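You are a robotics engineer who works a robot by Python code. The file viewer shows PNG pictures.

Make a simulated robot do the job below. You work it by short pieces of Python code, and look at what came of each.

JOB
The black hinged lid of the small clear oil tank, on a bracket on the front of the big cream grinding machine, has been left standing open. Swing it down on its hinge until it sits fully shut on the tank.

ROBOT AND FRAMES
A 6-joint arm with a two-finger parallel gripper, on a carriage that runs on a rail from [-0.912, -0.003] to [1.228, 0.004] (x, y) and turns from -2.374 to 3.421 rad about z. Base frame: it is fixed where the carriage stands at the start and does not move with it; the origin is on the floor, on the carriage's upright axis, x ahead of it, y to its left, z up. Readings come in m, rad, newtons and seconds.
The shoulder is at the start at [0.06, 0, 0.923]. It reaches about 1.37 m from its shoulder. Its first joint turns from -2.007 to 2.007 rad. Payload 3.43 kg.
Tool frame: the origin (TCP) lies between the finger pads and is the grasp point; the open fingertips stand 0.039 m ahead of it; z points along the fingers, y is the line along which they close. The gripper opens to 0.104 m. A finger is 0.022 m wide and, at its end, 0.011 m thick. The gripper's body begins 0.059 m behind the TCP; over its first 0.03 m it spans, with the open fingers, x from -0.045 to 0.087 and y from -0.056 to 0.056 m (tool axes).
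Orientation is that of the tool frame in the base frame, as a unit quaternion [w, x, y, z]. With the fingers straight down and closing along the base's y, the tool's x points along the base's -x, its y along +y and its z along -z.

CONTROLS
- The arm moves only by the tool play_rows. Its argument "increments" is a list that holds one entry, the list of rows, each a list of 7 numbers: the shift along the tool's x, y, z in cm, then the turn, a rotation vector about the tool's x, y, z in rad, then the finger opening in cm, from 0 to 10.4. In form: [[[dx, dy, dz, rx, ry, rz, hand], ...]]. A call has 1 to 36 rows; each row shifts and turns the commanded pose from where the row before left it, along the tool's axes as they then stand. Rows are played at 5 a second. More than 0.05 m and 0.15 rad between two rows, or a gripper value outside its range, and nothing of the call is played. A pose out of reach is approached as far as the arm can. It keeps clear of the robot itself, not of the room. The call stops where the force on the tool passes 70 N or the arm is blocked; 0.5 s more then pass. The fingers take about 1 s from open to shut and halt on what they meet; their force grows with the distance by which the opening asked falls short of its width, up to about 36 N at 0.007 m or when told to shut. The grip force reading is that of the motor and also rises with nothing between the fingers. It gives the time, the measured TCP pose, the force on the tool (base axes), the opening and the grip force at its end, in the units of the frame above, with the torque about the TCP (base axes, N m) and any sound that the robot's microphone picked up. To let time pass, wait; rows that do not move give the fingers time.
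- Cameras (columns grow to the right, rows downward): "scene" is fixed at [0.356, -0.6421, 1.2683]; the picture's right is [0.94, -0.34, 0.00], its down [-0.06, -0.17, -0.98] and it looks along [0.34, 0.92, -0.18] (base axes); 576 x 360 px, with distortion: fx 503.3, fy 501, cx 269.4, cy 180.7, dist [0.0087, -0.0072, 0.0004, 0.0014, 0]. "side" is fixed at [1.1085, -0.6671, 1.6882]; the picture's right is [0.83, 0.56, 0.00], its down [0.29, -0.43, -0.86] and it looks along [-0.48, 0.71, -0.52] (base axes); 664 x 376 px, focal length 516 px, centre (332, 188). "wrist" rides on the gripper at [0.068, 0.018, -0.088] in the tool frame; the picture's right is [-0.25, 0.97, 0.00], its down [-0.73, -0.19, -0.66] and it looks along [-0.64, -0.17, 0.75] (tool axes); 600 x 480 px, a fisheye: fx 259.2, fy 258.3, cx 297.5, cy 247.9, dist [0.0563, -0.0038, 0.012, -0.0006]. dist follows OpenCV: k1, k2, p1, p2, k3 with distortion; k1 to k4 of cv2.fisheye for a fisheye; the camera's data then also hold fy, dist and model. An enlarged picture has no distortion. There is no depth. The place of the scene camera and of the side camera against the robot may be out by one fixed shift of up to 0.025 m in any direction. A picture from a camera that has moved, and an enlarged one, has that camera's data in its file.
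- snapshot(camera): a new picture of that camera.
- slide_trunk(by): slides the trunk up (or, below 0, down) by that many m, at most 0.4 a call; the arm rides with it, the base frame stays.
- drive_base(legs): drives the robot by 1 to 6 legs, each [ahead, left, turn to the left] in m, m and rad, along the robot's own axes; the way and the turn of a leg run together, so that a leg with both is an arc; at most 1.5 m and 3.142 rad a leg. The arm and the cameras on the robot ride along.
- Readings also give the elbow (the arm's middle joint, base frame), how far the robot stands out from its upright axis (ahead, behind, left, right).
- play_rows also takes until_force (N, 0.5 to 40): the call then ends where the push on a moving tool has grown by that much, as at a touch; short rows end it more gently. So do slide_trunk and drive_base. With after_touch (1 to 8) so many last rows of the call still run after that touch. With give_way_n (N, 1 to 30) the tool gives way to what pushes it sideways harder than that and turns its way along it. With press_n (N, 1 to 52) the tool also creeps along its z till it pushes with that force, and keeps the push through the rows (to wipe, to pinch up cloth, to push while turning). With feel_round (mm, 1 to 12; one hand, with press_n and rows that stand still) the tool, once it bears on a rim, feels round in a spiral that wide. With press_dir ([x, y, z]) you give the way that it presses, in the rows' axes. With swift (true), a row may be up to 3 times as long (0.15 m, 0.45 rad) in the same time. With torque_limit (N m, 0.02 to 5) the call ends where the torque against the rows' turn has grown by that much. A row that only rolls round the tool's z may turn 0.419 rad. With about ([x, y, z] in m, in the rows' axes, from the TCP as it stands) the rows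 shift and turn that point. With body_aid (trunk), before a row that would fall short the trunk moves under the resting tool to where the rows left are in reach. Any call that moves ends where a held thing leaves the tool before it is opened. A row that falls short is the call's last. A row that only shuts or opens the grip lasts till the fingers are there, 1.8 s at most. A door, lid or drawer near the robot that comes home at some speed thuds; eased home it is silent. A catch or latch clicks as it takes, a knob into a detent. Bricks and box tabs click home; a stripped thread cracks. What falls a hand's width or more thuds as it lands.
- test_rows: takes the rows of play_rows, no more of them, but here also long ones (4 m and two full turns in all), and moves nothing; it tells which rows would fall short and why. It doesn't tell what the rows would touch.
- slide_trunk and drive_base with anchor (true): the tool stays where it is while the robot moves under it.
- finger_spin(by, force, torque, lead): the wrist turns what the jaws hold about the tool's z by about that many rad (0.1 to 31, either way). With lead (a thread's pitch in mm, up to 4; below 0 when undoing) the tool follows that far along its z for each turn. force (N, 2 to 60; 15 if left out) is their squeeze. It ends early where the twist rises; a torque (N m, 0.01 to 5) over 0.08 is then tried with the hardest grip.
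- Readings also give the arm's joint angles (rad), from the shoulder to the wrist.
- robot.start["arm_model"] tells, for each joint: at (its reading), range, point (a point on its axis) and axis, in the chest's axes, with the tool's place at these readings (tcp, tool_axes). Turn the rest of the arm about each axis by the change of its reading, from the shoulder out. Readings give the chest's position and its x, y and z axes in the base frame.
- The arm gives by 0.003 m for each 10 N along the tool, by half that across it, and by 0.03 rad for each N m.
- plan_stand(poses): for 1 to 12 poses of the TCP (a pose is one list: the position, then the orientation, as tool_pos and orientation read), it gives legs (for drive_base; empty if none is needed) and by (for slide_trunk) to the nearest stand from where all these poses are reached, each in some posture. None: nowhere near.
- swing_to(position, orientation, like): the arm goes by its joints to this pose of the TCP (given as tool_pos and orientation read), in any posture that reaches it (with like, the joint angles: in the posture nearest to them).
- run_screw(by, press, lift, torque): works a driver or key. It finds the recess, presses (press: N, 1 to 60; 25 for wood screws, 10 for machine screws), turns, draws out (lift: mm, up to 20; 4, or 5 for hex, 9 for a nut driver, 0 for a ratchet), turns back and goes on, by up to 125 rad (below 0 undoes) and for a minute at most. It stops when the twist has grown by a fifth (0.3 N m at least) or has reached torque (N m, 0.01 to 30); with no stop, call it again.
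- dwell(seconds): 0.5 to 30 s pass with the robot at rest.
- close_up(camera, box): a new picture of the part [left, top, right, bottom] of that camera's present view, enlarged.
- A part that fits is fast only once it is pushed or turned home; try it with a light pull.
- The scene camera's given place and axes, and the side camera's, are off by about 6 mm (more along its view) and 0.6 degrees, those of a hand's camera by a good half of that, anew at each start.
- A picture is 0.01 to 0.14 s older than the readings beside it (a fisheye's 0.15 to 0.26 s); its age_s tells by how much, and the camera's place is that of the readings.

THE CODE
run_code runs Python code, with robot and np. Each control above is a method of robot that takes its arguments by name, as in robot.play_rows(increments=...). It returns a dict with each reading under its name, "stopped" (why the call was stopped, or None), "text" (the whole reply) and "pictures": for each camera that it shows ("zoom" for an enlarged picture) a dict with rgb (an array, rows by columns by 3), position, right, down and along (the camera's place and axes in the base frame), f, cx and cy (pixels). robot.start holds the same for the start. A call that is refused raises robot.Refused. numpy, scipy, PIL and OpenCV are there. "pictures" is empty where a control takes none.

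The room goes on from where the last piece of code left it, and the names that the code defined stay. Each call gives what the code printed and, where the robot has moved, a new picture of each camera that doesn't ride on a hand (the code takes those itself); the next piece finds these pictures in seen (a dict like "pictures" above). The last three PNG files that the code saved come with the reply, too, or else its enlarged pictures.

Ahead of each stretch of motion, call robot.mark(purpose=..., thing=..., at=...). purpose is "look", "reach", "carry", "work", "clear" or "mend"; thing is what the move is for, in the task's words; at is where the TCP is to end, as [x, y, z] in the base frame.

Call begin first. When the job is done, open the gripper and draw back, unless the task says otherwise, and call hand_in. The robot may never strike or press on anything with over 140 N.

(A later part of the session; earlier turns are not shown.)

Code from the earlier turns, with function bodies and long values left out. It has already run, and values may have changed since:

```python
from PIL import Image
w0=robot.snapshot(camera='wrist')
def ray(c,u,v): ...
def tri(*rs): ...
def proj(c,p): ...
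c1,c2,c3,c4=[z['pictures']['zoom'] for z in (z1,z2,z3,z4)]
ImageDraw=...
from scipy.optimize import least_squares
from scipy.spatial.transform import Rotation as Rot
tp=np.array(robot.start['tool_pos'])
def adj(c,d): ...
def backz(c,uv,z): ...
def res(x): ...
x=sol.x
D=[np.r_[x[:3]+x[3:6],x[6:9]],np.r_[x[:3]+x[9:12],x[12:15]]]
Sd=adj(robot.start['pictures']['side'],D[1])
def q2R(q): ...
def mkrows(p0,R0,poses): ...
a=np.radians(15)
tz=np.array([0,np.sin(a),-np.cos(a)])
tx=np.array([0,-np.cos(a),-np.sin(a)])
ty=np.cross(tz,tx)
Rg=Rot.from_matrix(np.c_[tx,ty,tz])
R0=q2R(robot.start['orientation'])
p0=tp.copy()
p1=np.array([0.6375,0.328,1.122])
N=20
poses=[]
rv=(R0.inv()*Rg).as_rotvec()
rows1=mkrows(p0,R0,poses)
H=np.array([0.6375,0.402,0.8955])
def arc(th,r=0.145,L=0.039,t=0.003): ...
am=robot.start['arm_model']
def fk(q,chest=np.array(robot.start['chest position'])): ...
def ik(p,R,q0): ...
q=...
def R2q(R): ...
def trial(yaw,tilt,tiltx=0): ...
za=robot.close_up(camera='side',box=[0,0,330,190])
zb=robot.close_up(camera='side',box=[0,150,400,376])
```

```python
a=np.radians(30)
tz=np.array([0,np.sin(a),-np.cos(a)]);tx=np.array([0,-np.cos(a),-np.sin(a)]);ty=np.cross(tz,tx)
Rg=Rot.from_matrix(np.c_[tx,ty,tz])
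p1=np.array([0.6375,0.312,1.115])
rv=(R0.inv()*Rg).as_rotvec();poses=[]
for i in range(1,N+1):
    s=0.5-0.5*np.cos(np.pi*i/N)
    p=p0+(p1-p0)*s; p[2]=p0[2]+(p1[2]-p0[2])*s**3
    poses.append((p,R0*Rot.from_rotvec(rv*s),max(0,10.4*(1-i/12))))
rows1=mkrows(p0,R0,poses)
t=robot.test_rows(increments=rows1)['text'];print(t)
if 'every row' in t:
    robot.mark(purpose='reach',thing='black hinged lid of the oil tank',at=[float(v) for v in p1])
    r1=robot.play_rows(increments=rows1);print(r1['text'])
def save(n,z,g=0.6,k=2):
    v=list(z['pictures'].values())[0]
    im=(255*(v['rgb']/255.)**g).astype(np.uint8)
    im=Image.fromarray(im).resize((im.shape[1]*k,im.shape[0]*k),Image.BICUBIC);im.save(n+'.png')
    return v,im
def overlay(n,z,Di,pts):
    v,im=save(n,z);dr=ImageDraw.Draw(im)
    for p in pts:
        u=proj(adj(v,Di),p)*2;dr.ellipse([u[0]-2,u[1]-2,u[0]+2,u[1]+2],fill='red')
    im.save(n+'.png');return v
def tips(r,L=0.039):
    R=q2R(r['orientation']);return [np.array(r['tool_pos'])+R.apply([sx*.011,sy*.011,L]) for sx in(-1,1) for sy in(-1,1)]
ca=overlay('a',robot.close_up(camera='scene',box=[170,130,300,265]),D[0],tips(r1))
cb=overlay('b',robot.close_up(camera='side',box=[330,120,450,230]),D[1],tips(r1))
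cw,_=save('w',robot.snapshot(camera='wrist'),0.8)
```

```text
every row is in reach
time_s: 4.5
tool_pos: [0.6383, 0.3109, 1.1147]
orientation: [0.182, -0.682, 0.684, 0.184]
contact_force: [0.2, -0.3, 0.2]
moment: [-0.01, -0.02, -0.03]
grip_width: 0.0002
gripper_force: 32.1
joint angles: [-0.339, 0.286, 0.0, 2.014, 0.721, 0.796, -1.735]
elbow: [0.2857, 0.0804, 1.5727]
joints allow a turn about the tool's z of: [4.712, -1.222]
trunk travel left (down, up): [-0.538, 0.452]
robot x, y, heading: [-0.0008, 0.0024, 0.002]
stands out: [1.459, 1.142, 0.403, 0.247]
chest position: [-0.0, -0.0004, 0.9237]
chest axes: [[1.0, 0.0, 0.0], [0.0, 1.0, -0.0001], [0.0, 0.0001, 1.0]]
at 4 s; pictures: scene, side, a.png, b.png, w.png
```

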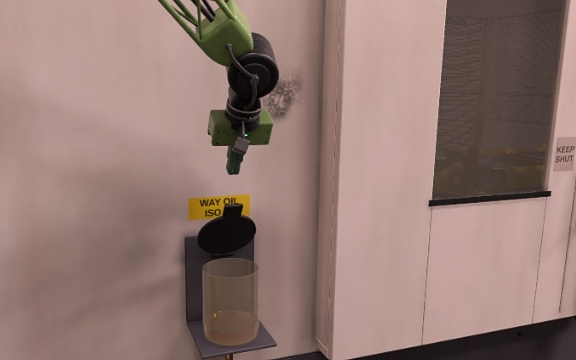

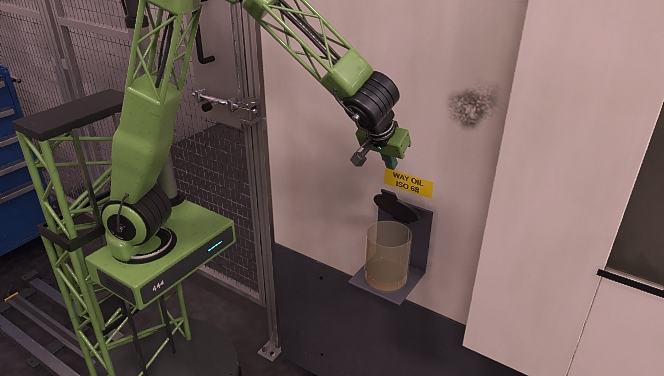

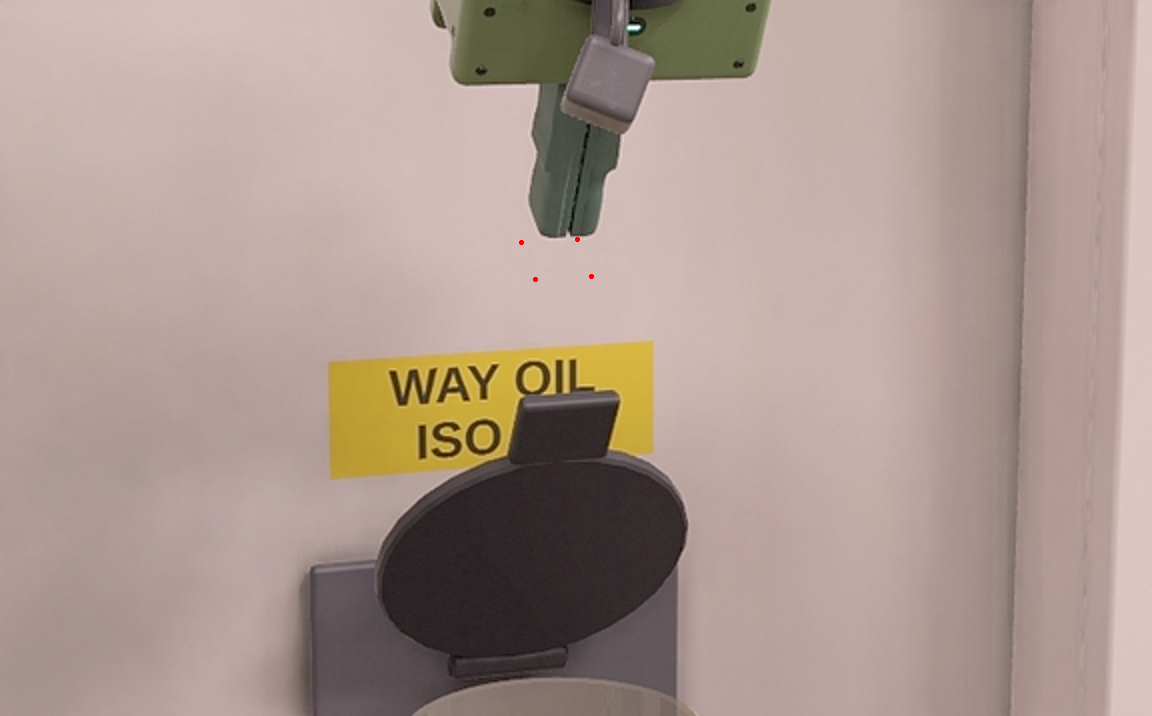

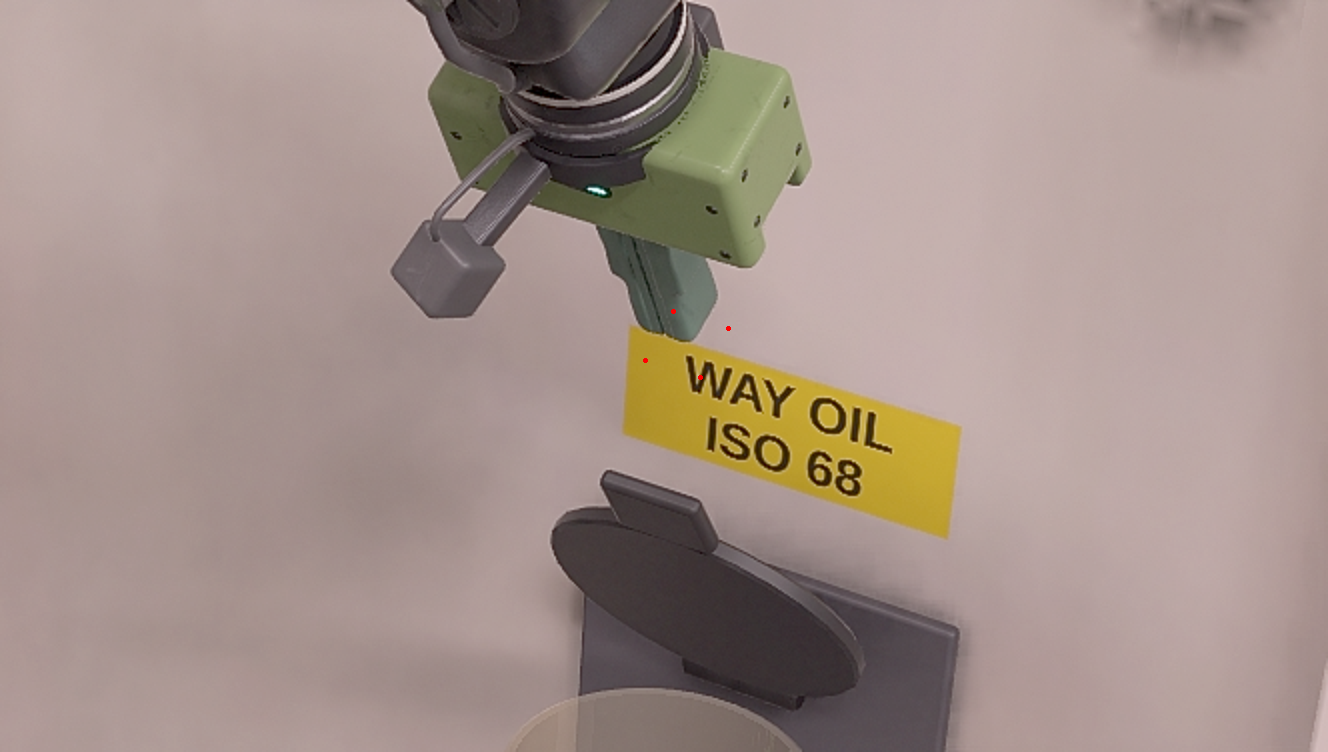

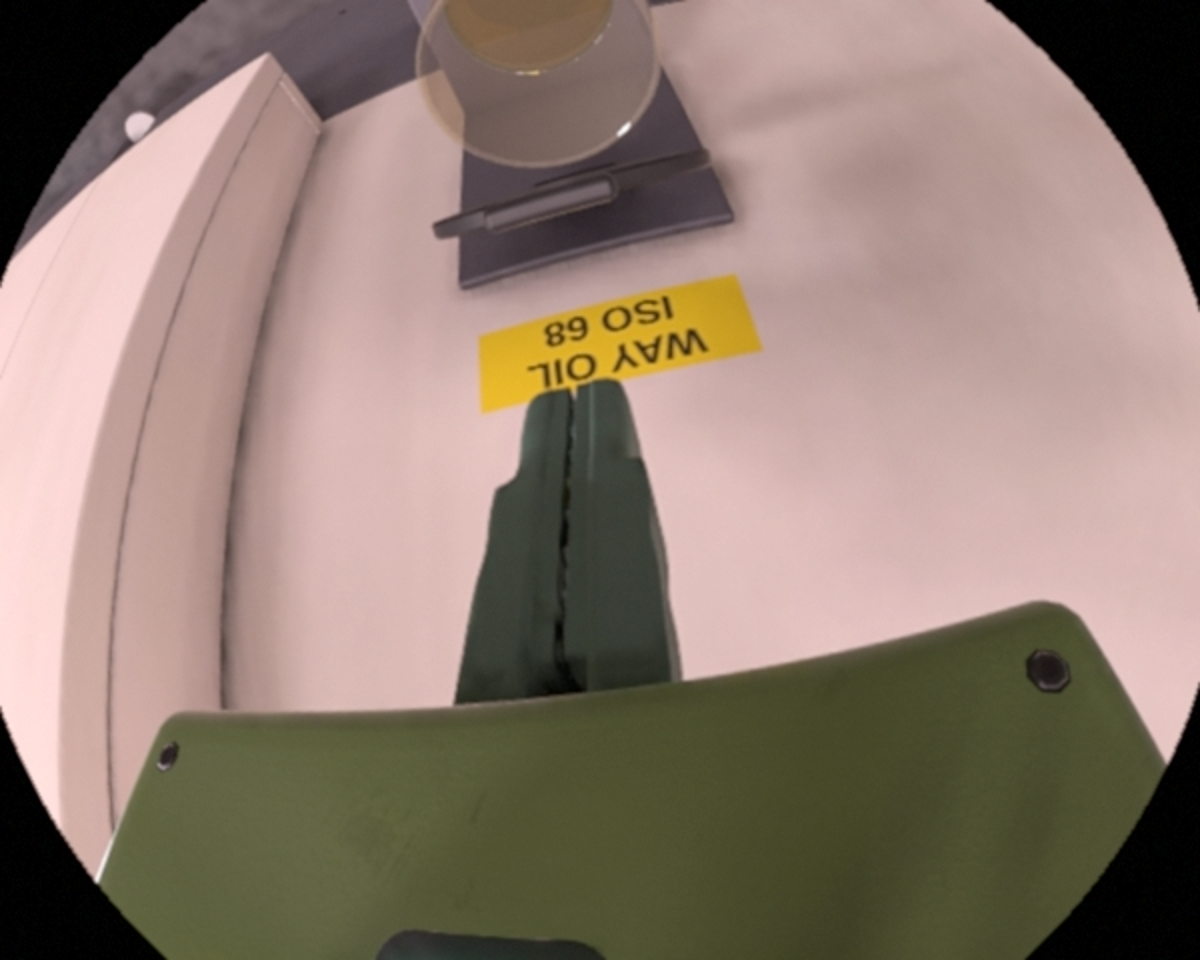

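```python
import cv2
def fray(c,u,v):
    K=np.array([[c['f'],0,c['cx']],[0,c['fy'],c['cy']],[0,0,1.]])
    xy=cv2.fisheye.undistortPoints(np.array([[[u,v]]],float),K,np.array(c['dist'],float))[0,0]
    d=c['along']+xy[0]*c['right']+xy[1]*c['down'];return c['position'],d/np.linalg.norm(d)
def intool(r,od,x=0.011):
    R=q2R(r['orientation']);o=R.inv().apply(od[0]-r['tool_pos']);d=R.inv().apply(od[1]);return o+d*(x-o[0])/d[0]
print('closed tip',intool(r1,fray(cw,574/2,384/2)))
cw0=w0['pictures']['wrist']
print('open tips',intool(robot.start,fray(cw0,197,200)),intool(robot.start,fray(cw0,392,152)))
e,_=tri(ray(adj(ca,D[0]),569/2,237/2),ray(adj(cb,D[1]),665/2,337/2));print('edge',e,_,q2R(r1['orientation']).inv().apply(e-r1['tool_pos']))
A3,A4,A1,A2=adj(c3,D[0]),adj(c4,D[1]),adj(c1,D[0]),adj(c2,D[1])
print('tab mid',tri(ray(A3,625/2,39/2),ray(A4,591/2,99/2),fray(cw,549/2,203/2)))
print('labelTL',tri(ray(A1,192,27),ray(A2,307,18),fray(cw,762/2,350/2)))
print('labelTR',tri(ray(A1,318,19),ray(A2,425,53),fray(cw,482/2,413/2)))
print('labelBL',tri(ray(A1,193,72),ray(A2,305,57),fray(cw,735/2,274/2)))
```

```text
closed tip [0.011  0.0002 0.0222]
open tips [ 0.011  -0.0605  0.0466] [0.011  0.0586 0.0485]
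edge [0.6383 0.3124 1.0925] [np.float64(0.0003257738164225484), np.float64(0.0003257738164226423)] [ 0.0098 -0.      0.02  ]
tab mid (array([0.6376, 0.3072, 1.0322]), [np.float64(0.0009537115933068913), np.float64(0.002326542172185305), np.float64(0.0023910272045561047)])
labelTL (array([0.5671, 0.4212, 1.0254]), [np.float64(0.000703310002326194), np.float64(0.0008924520352646448), np.float64(0.0014215986011358384)])
labelTR (array([0.7071, 0.4213, 1.0255]), [np.float64(0.0004618800094922924), np.float64(0.001711804789306317), np.float64(0.0016593034328196746)])
labelBL (array([0.5673, 0.421 , 0.9762]), [np.float64(0.0008844826831960657), np.float64(0.0010266899037892534), np.float64(0.0014026329177857183)])
at 4 s; pictures: none, as the robot has not moved
```

```python
H=np.array([0.6375,0.400,0.8955])
def arc(th,r=0.146,L=0.021,t=0.004):
    th=np.radians(th)
    e=H+r*np.array([0,-np.cos(th),np.sin(th)])+t*np.array([0,np.sin(th),np.cos(th)])
    return e-0.010*tx-L*tz
pa=np.array(r1['tool_pos']);Ra=q2R(r1['orientation'])
pb=arc(58.5);ctrl=np.array([pb[0],pb[1]+0.002,pb[2]+0.035])
ps=[]
for i in range(1,7):
    s=0.5-0.5*np.cos(np.pi*i/6)
    ps.append(((1-s)**2*pa+2*s*(1-s)*ctrl+s*s*pb,Rg,0))
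ths=list(np.linspace(58.5,4,22)[1:])+list(np.arange(3.2,-4.1,-0.8))
ps2=[(arc(t),Rg,0) for t in ths]
t=robot.test_rows(increments=mkrows(pa,Ra,ps+ps2[::2]))['text'];print(t,pb,arc(0))
if 'every row' in t:
    robot.mark(purpose='reach',thing='black hinged lid of the oil tank',at=[float(v) for v in pb])
    r2=robot.play_rows(increments=mkrows(pa,Ra,ps));print(r2['tool_pos'],r2['contact_force'],r2['stopped'])
    if r2['stopped'] is None and np.linalg.norm(r2['contact_force'])<5:
        robot.mark(purpose='work',thing='black hinged lid of the oil tank',at=[float(v) for v in arc(0)])
        r3=robot.play_rows(increments=mkrows(r2['tool_pos'],q2R(r2['orientation']),ps2),until_force=8);print(r3['text'])
        ca=overlay('a',robot.close_up(camera='scene',box=[175,215,295,310]),D[0],[])
        cb=overlay('b',robot.close_up(camera='side',box=[330,185,450,275]),D[1],[])
        cw,_=save('w',robot.snapshot(camera='wrist'),0.8)
```

```text
every row is in reach [0.6375 0.3253 1.0453] [0.6375 0.2522 0.9227]
[0.6362, 0.3258, 1.045] [0.0, -0.6, 0.3] None
time_s: 13.8
tool_pos: [0.6384, 0.2526, 0.9233]
orientation: [-0.183, 0.685, -0.682, -0.182]
contact_force: [-0.7, -0.3, 1.3]
moment: [0.0, 0.02, -0.03]
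grip_width: 0.0002
gripper_force: 31.6
joint angles: [-0.248, 0.49, 0.0, 2.229, 1.103, 0.572, -2.321]
elbow: [0.4157, 0.0897, 1.5134]
joints allow a turn about the tool's z of: [5.236, -0.698]
trunk travel left (down, up): [-0.538, 0.452]
robot x, y, heading: [-0.0008, 0.0024, 0.002]
stands out: [1.459, 1.142, 0.402, 0.247]
chest position: [-0.0, -0.0005, 0.9236]
chest axes: [[1.0, -0.0001, 0.0], [0.0001, 1.0, 0.0], [0.0, 0.0, 1.0]]
stopped in row 29: the force on the tool changed by as much as was asked; the commanded pose now lies on the row's line, as far along as the tool got
at 14 s; pictures: scene, side, a.png, b.png, w.png
```

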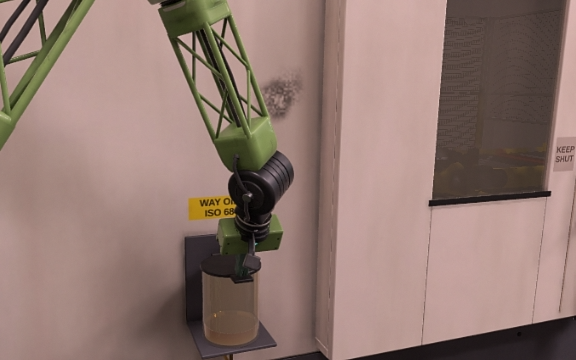

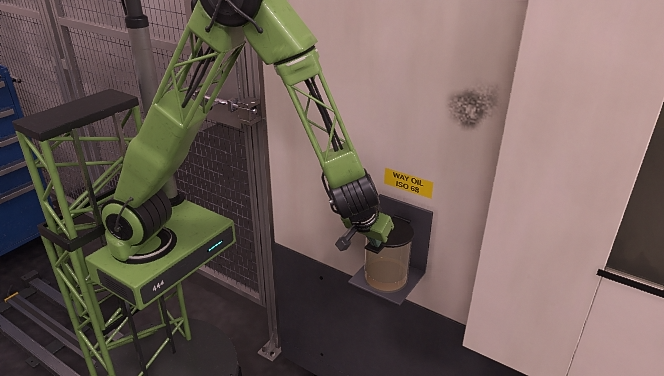

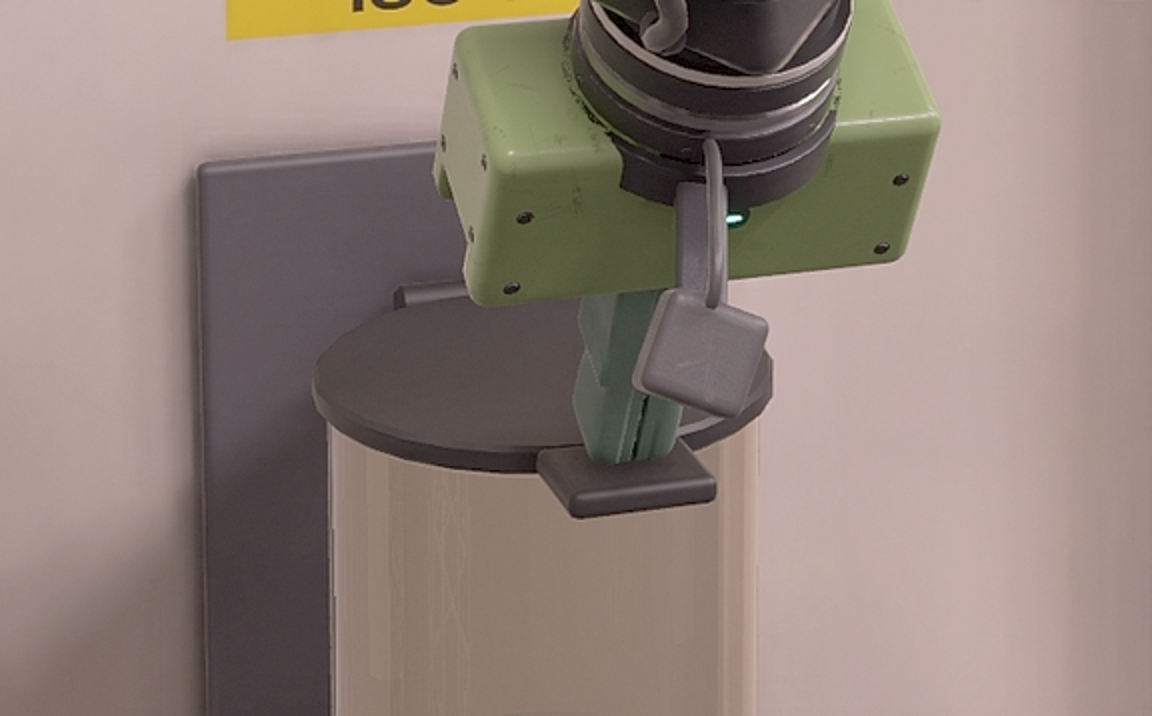

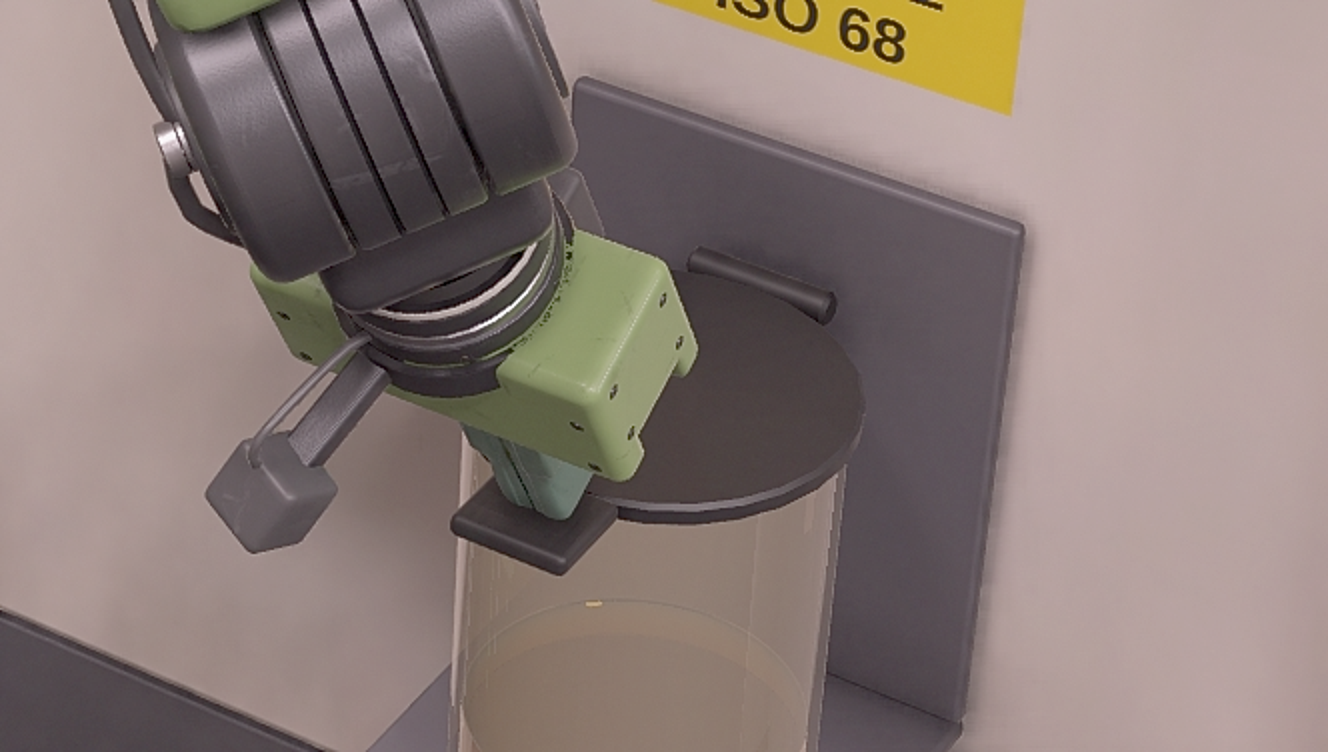

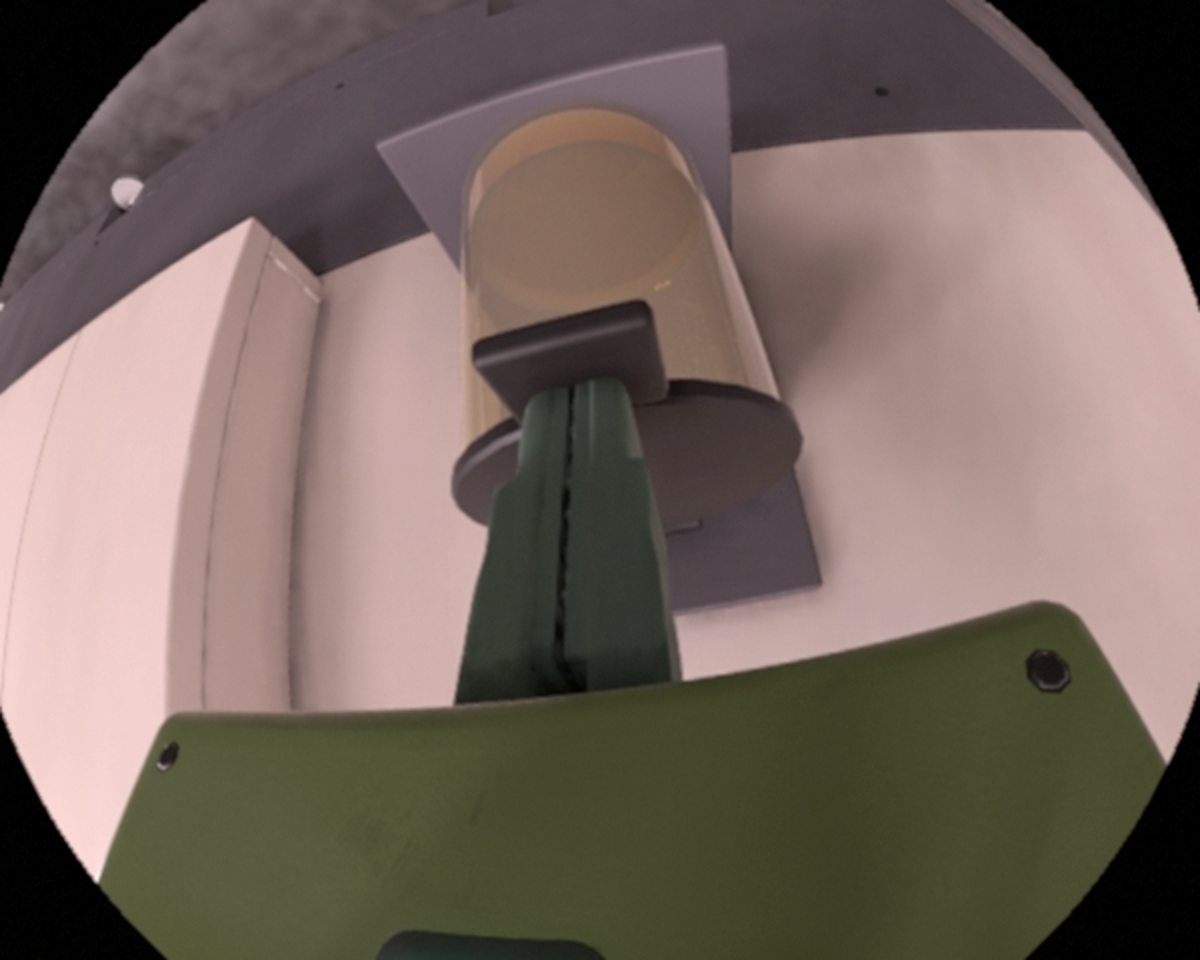

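```python
for a_,b_ in (((574,506),(454,525)),((714,489),(563,566))):
    p,e=tri(ray(adj(ca,D[0]),a_[0]/2,a_[1]/2),ray(adj(cb,D[1]),b_[0]/2,b_[1]/2))
    print(p,e,'angle',np.degrees(np.arctan2(p[2]-H[2],H[1]-p[1])))
rimpts=[np.array([x[15]+x[18]*np.cos(t),x[16]+x[18]*np.sin(t),x[17]]) for t in np.linspace(0,2*np.pi,36)]
_=overlay('a',robot.close_up(camera='scene',box=[190,240,275,300]),D[0],rimpts)
```

```text
[0.6189 0.2408 0.896 ] [np.float64(0.0004344506398109679), np.float64(0.00043445063981110326)] angle 0.17869497044688695
[0.6562 0.241  0.8962] [np.float64(8.206944574102503e-05), np.float64(8.206944574106032e-05)] angle 0.24132266545420872
at 14 s; pictures: a.png
```

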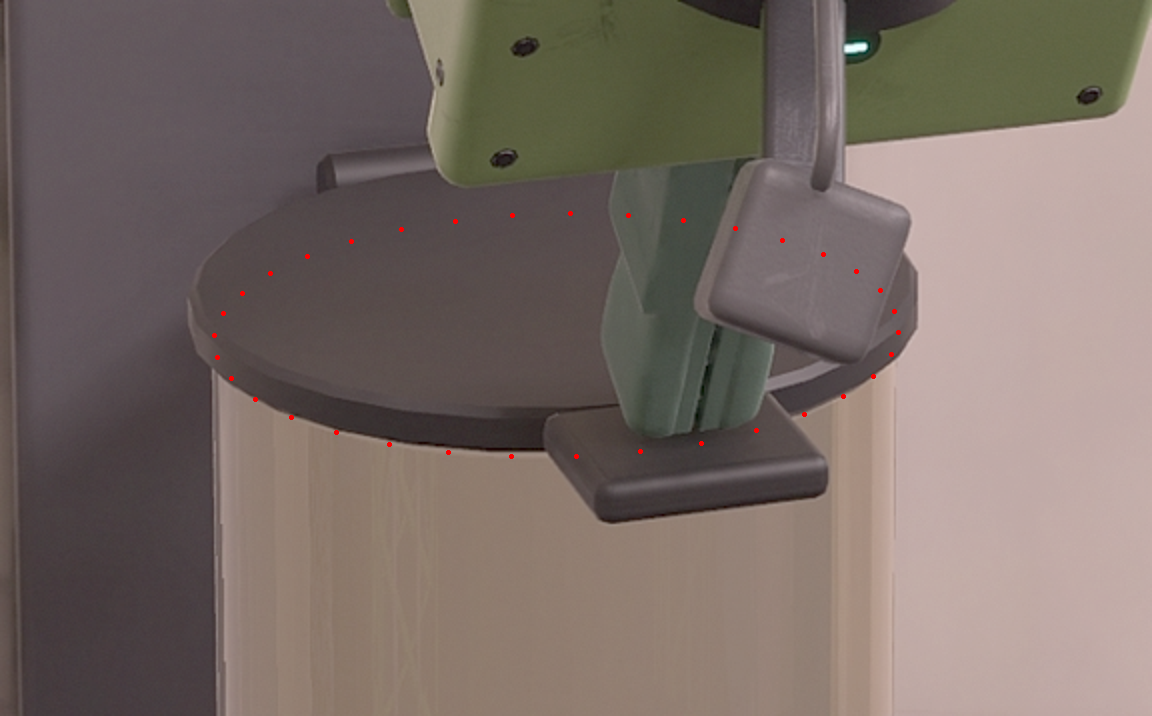

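```python
def lidpts(th,r=0.064,c=0.068,Hh=np.array([0.6375,0.4018,0.8955])):
    th=np.radians(th);u=np.array([0,-np.cos(th),np.sin(th)]);n=np.array([0,np.sin(th),np.cos(th)])
    return [Hh+u*(c+r*np.sin(t))+np.array([r*np.cos(t),0,0])+n*h for t in np.linspace(0,2*np.pi,37) for h in(-.003,.003)]+[Hh+[s*.025,0,0] for s in(-1,1)]
_=overlay('a',robot.close_up(camera='scene',box=[190,240,275,300]),D[0],lidpts(0))
_=overlay('b',robot.close_up(camera='side',box=[350,200,440,262]),D[1],lidpts(0))
_=save('w',robot.close_up(camera='wrist',box=[210,135,420,285]),0.6,2)
```

```text
at 14 s; pictures: a.png, b.png, w.png
```

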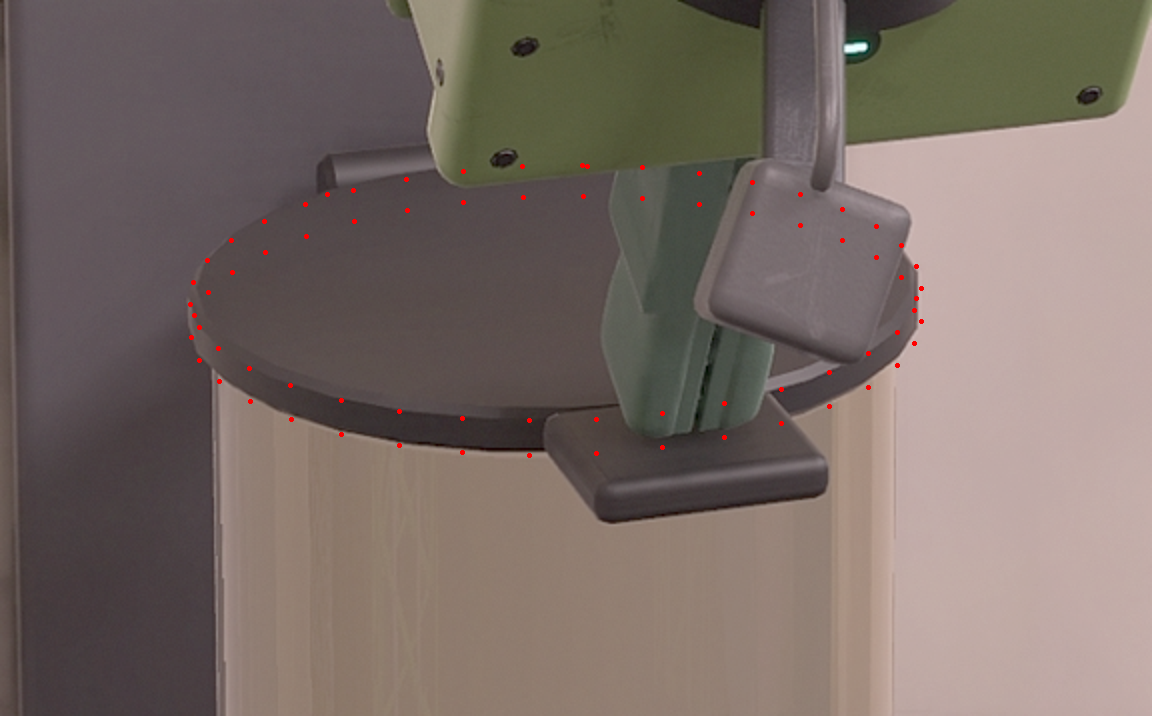

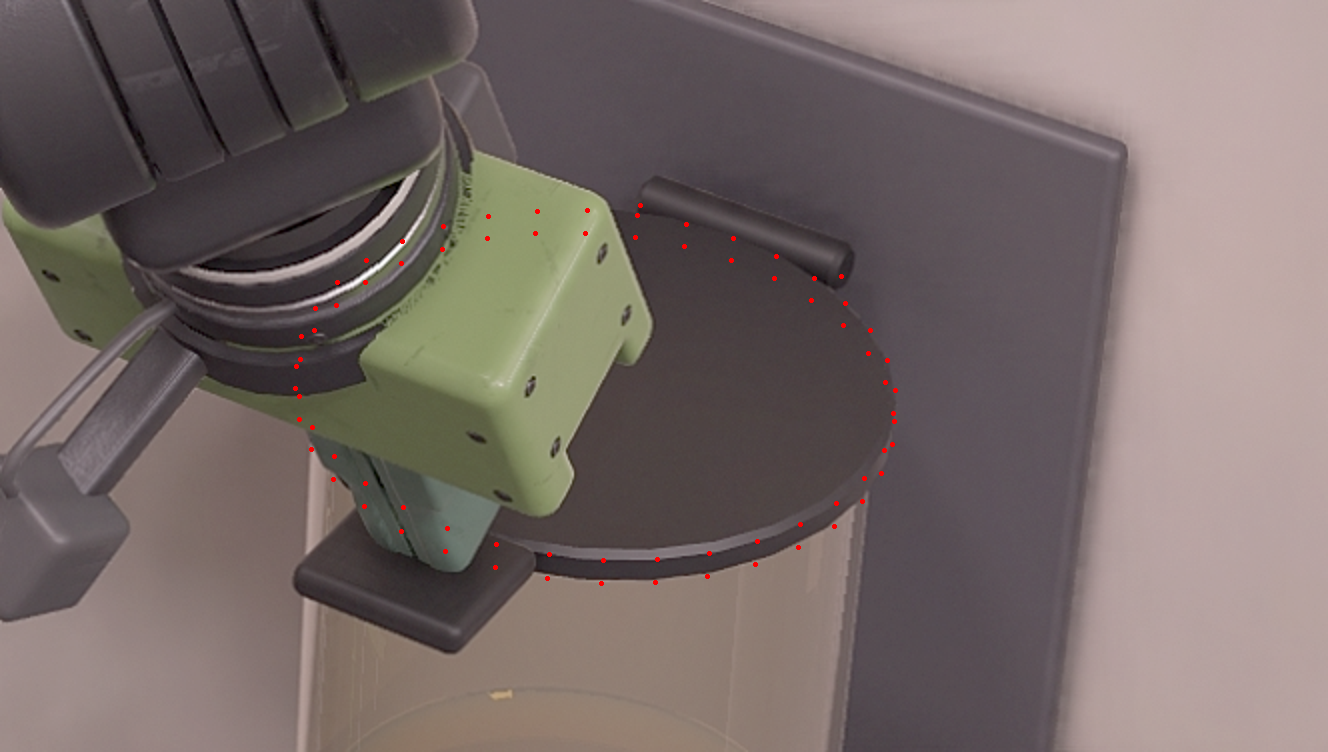

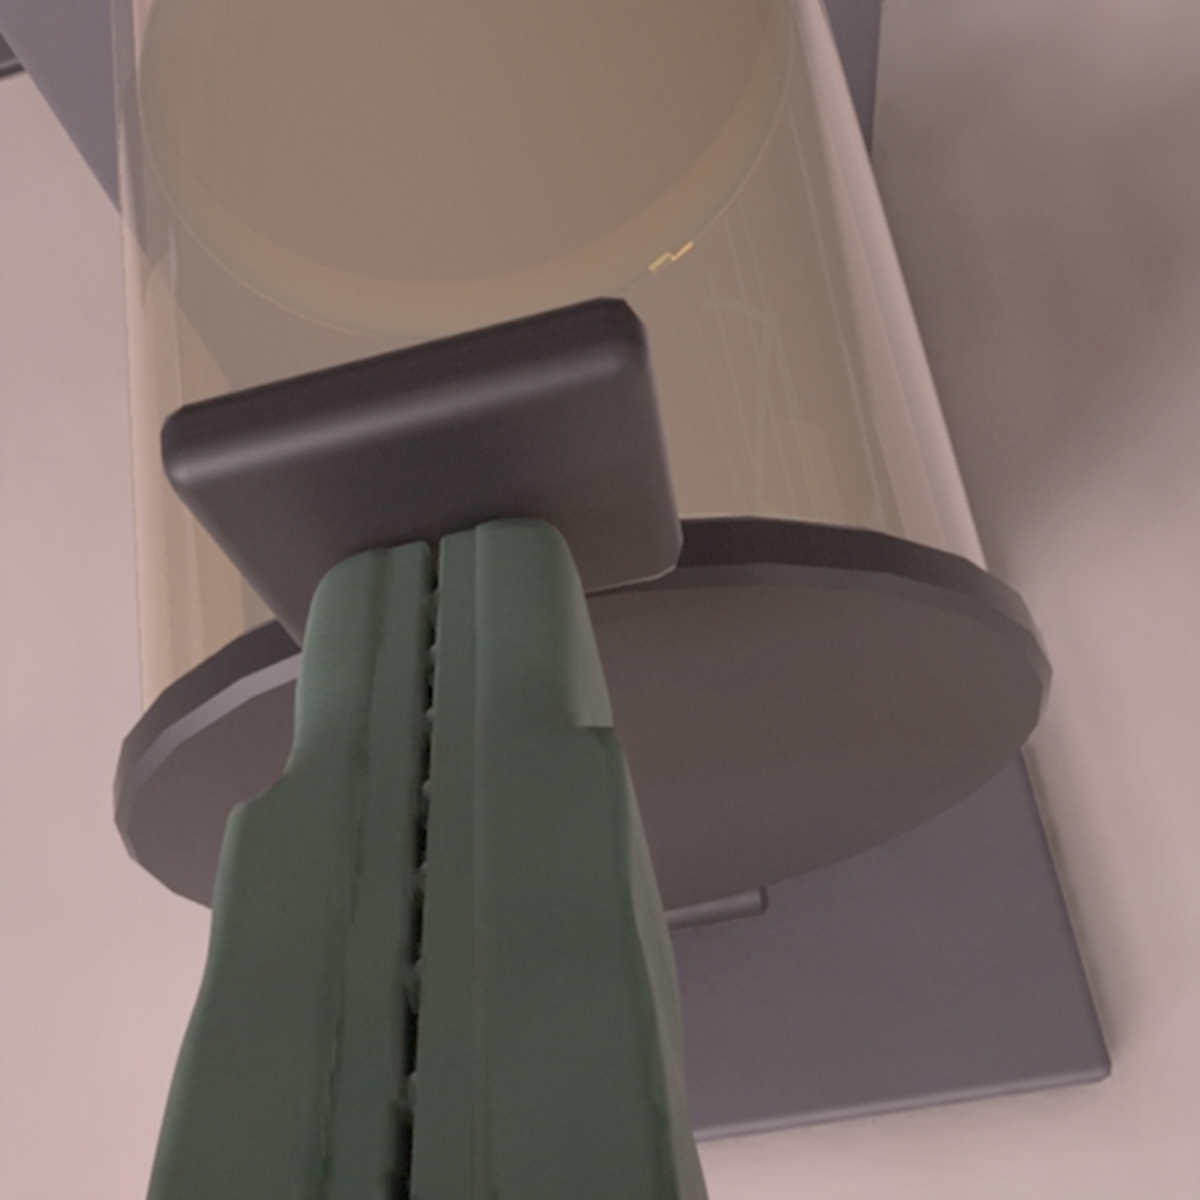

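```python
pa=np.array(r3['tool_pos']);Ra=q2R(r3['orientation'])
pe=pa+np.array([0,-0.13,0.16])
ps=[]
for i in range(1,11):
    s=0.5-0.5*np.cos(np.pi*i/10)
    ps.append((pa+(pe-pa)*s,Ra,float(np.clip((i-3)/5,0,1)*10.4)))
rows=mkrows(pa,Ra,ps)
t=robot.test_rows(increments=rows)['text'];print(t)
if 'every row' in t:
    robot.mark(purpose='clear',thing='black hinged lid of the oil tank',at=[float(v) for v in pe])
    r4=robot.play_rows(increments=rows);print(r4['text'])
    _=overlay('a',robot.close_up(camera='scene',box=[190,240,275,300]),D[0],lidpts(0))
    _=overlay('b',robot.close_up(camera='side',box=[335,190,450,310]),D[1],[])
```

```text
every row is in reach
time_s: 16.1
tool_pos: [0.6379, 0.1228, 1.0808]
orientation: [0.184, -0.683, 0.683, 0.184]
contact_force: [-0.3, 0.3, 0.6]
moment: [-0.03, 0.0, 0.02]
grip_width: 0.1041
gripper_force: 0.2
joint angles: [-0.024, 0.279, 0.0, 2.121, 0.717, 0.871, -2.056]
elbow: [0.2928, 0.0095, 1.5751]
joints allow a turn about the tool's z of: [5.061, -0.873]
trunk travel left (down, up): [-0.538, 0.452]
robot x, y, heading: [-0.0008, 0.0024, 0.002]
stands out: [1.459, 1.142, 0.402, 0.247]
chest position: [-0.0, -0.0005, 0.9236]
chest axes: [[1.0, 0.0, -0.0001], [0.0, 1.0, 0.0], [0.0001, 0.0, 1.0]]
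at 16 s; pictures: scene, side, a.png, b.png
```

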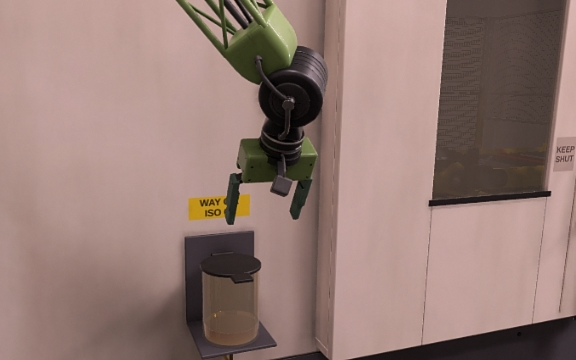

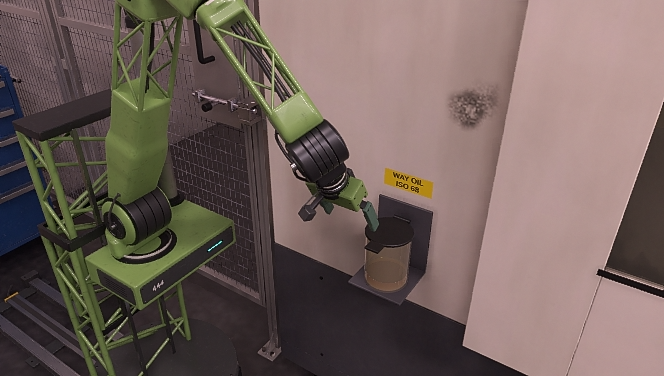

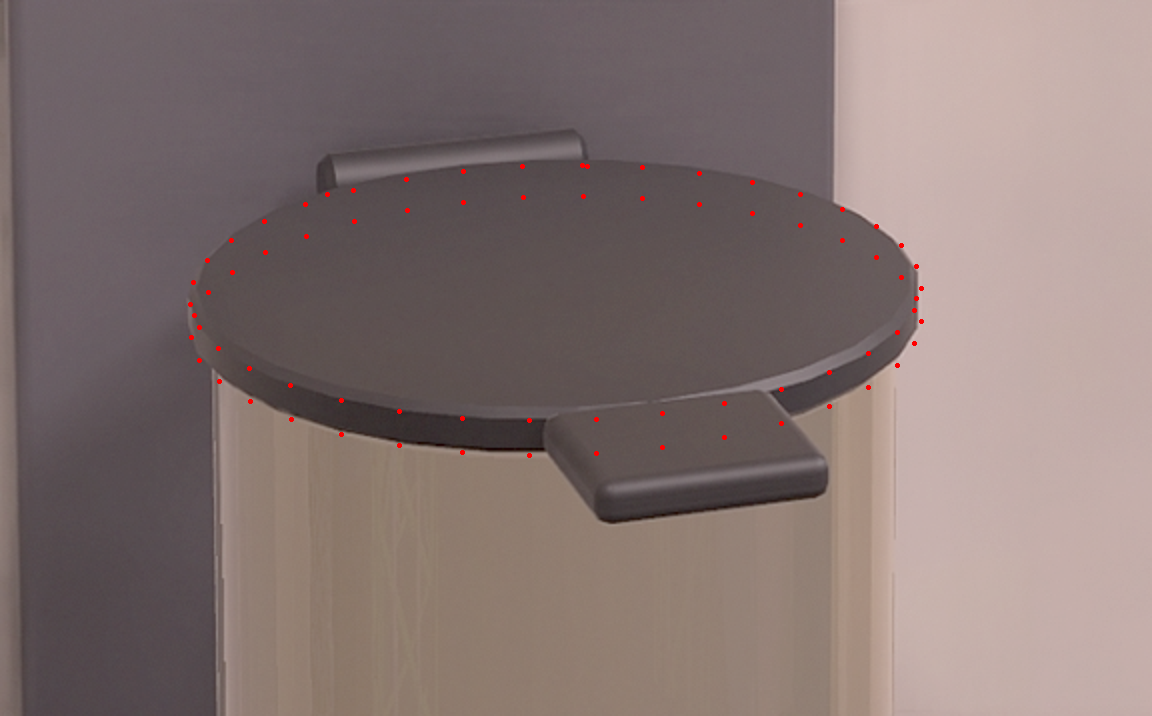

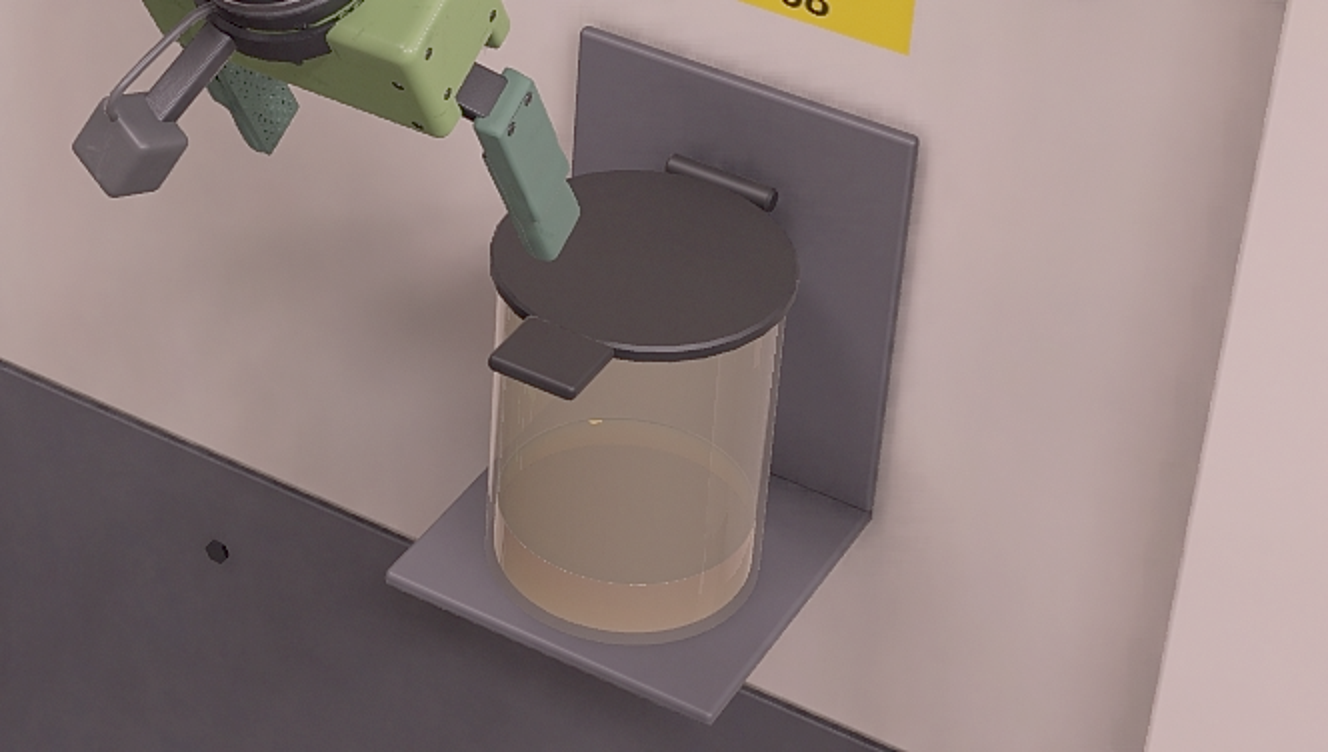

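Request:
hand_in()

```text
Handed in.
```

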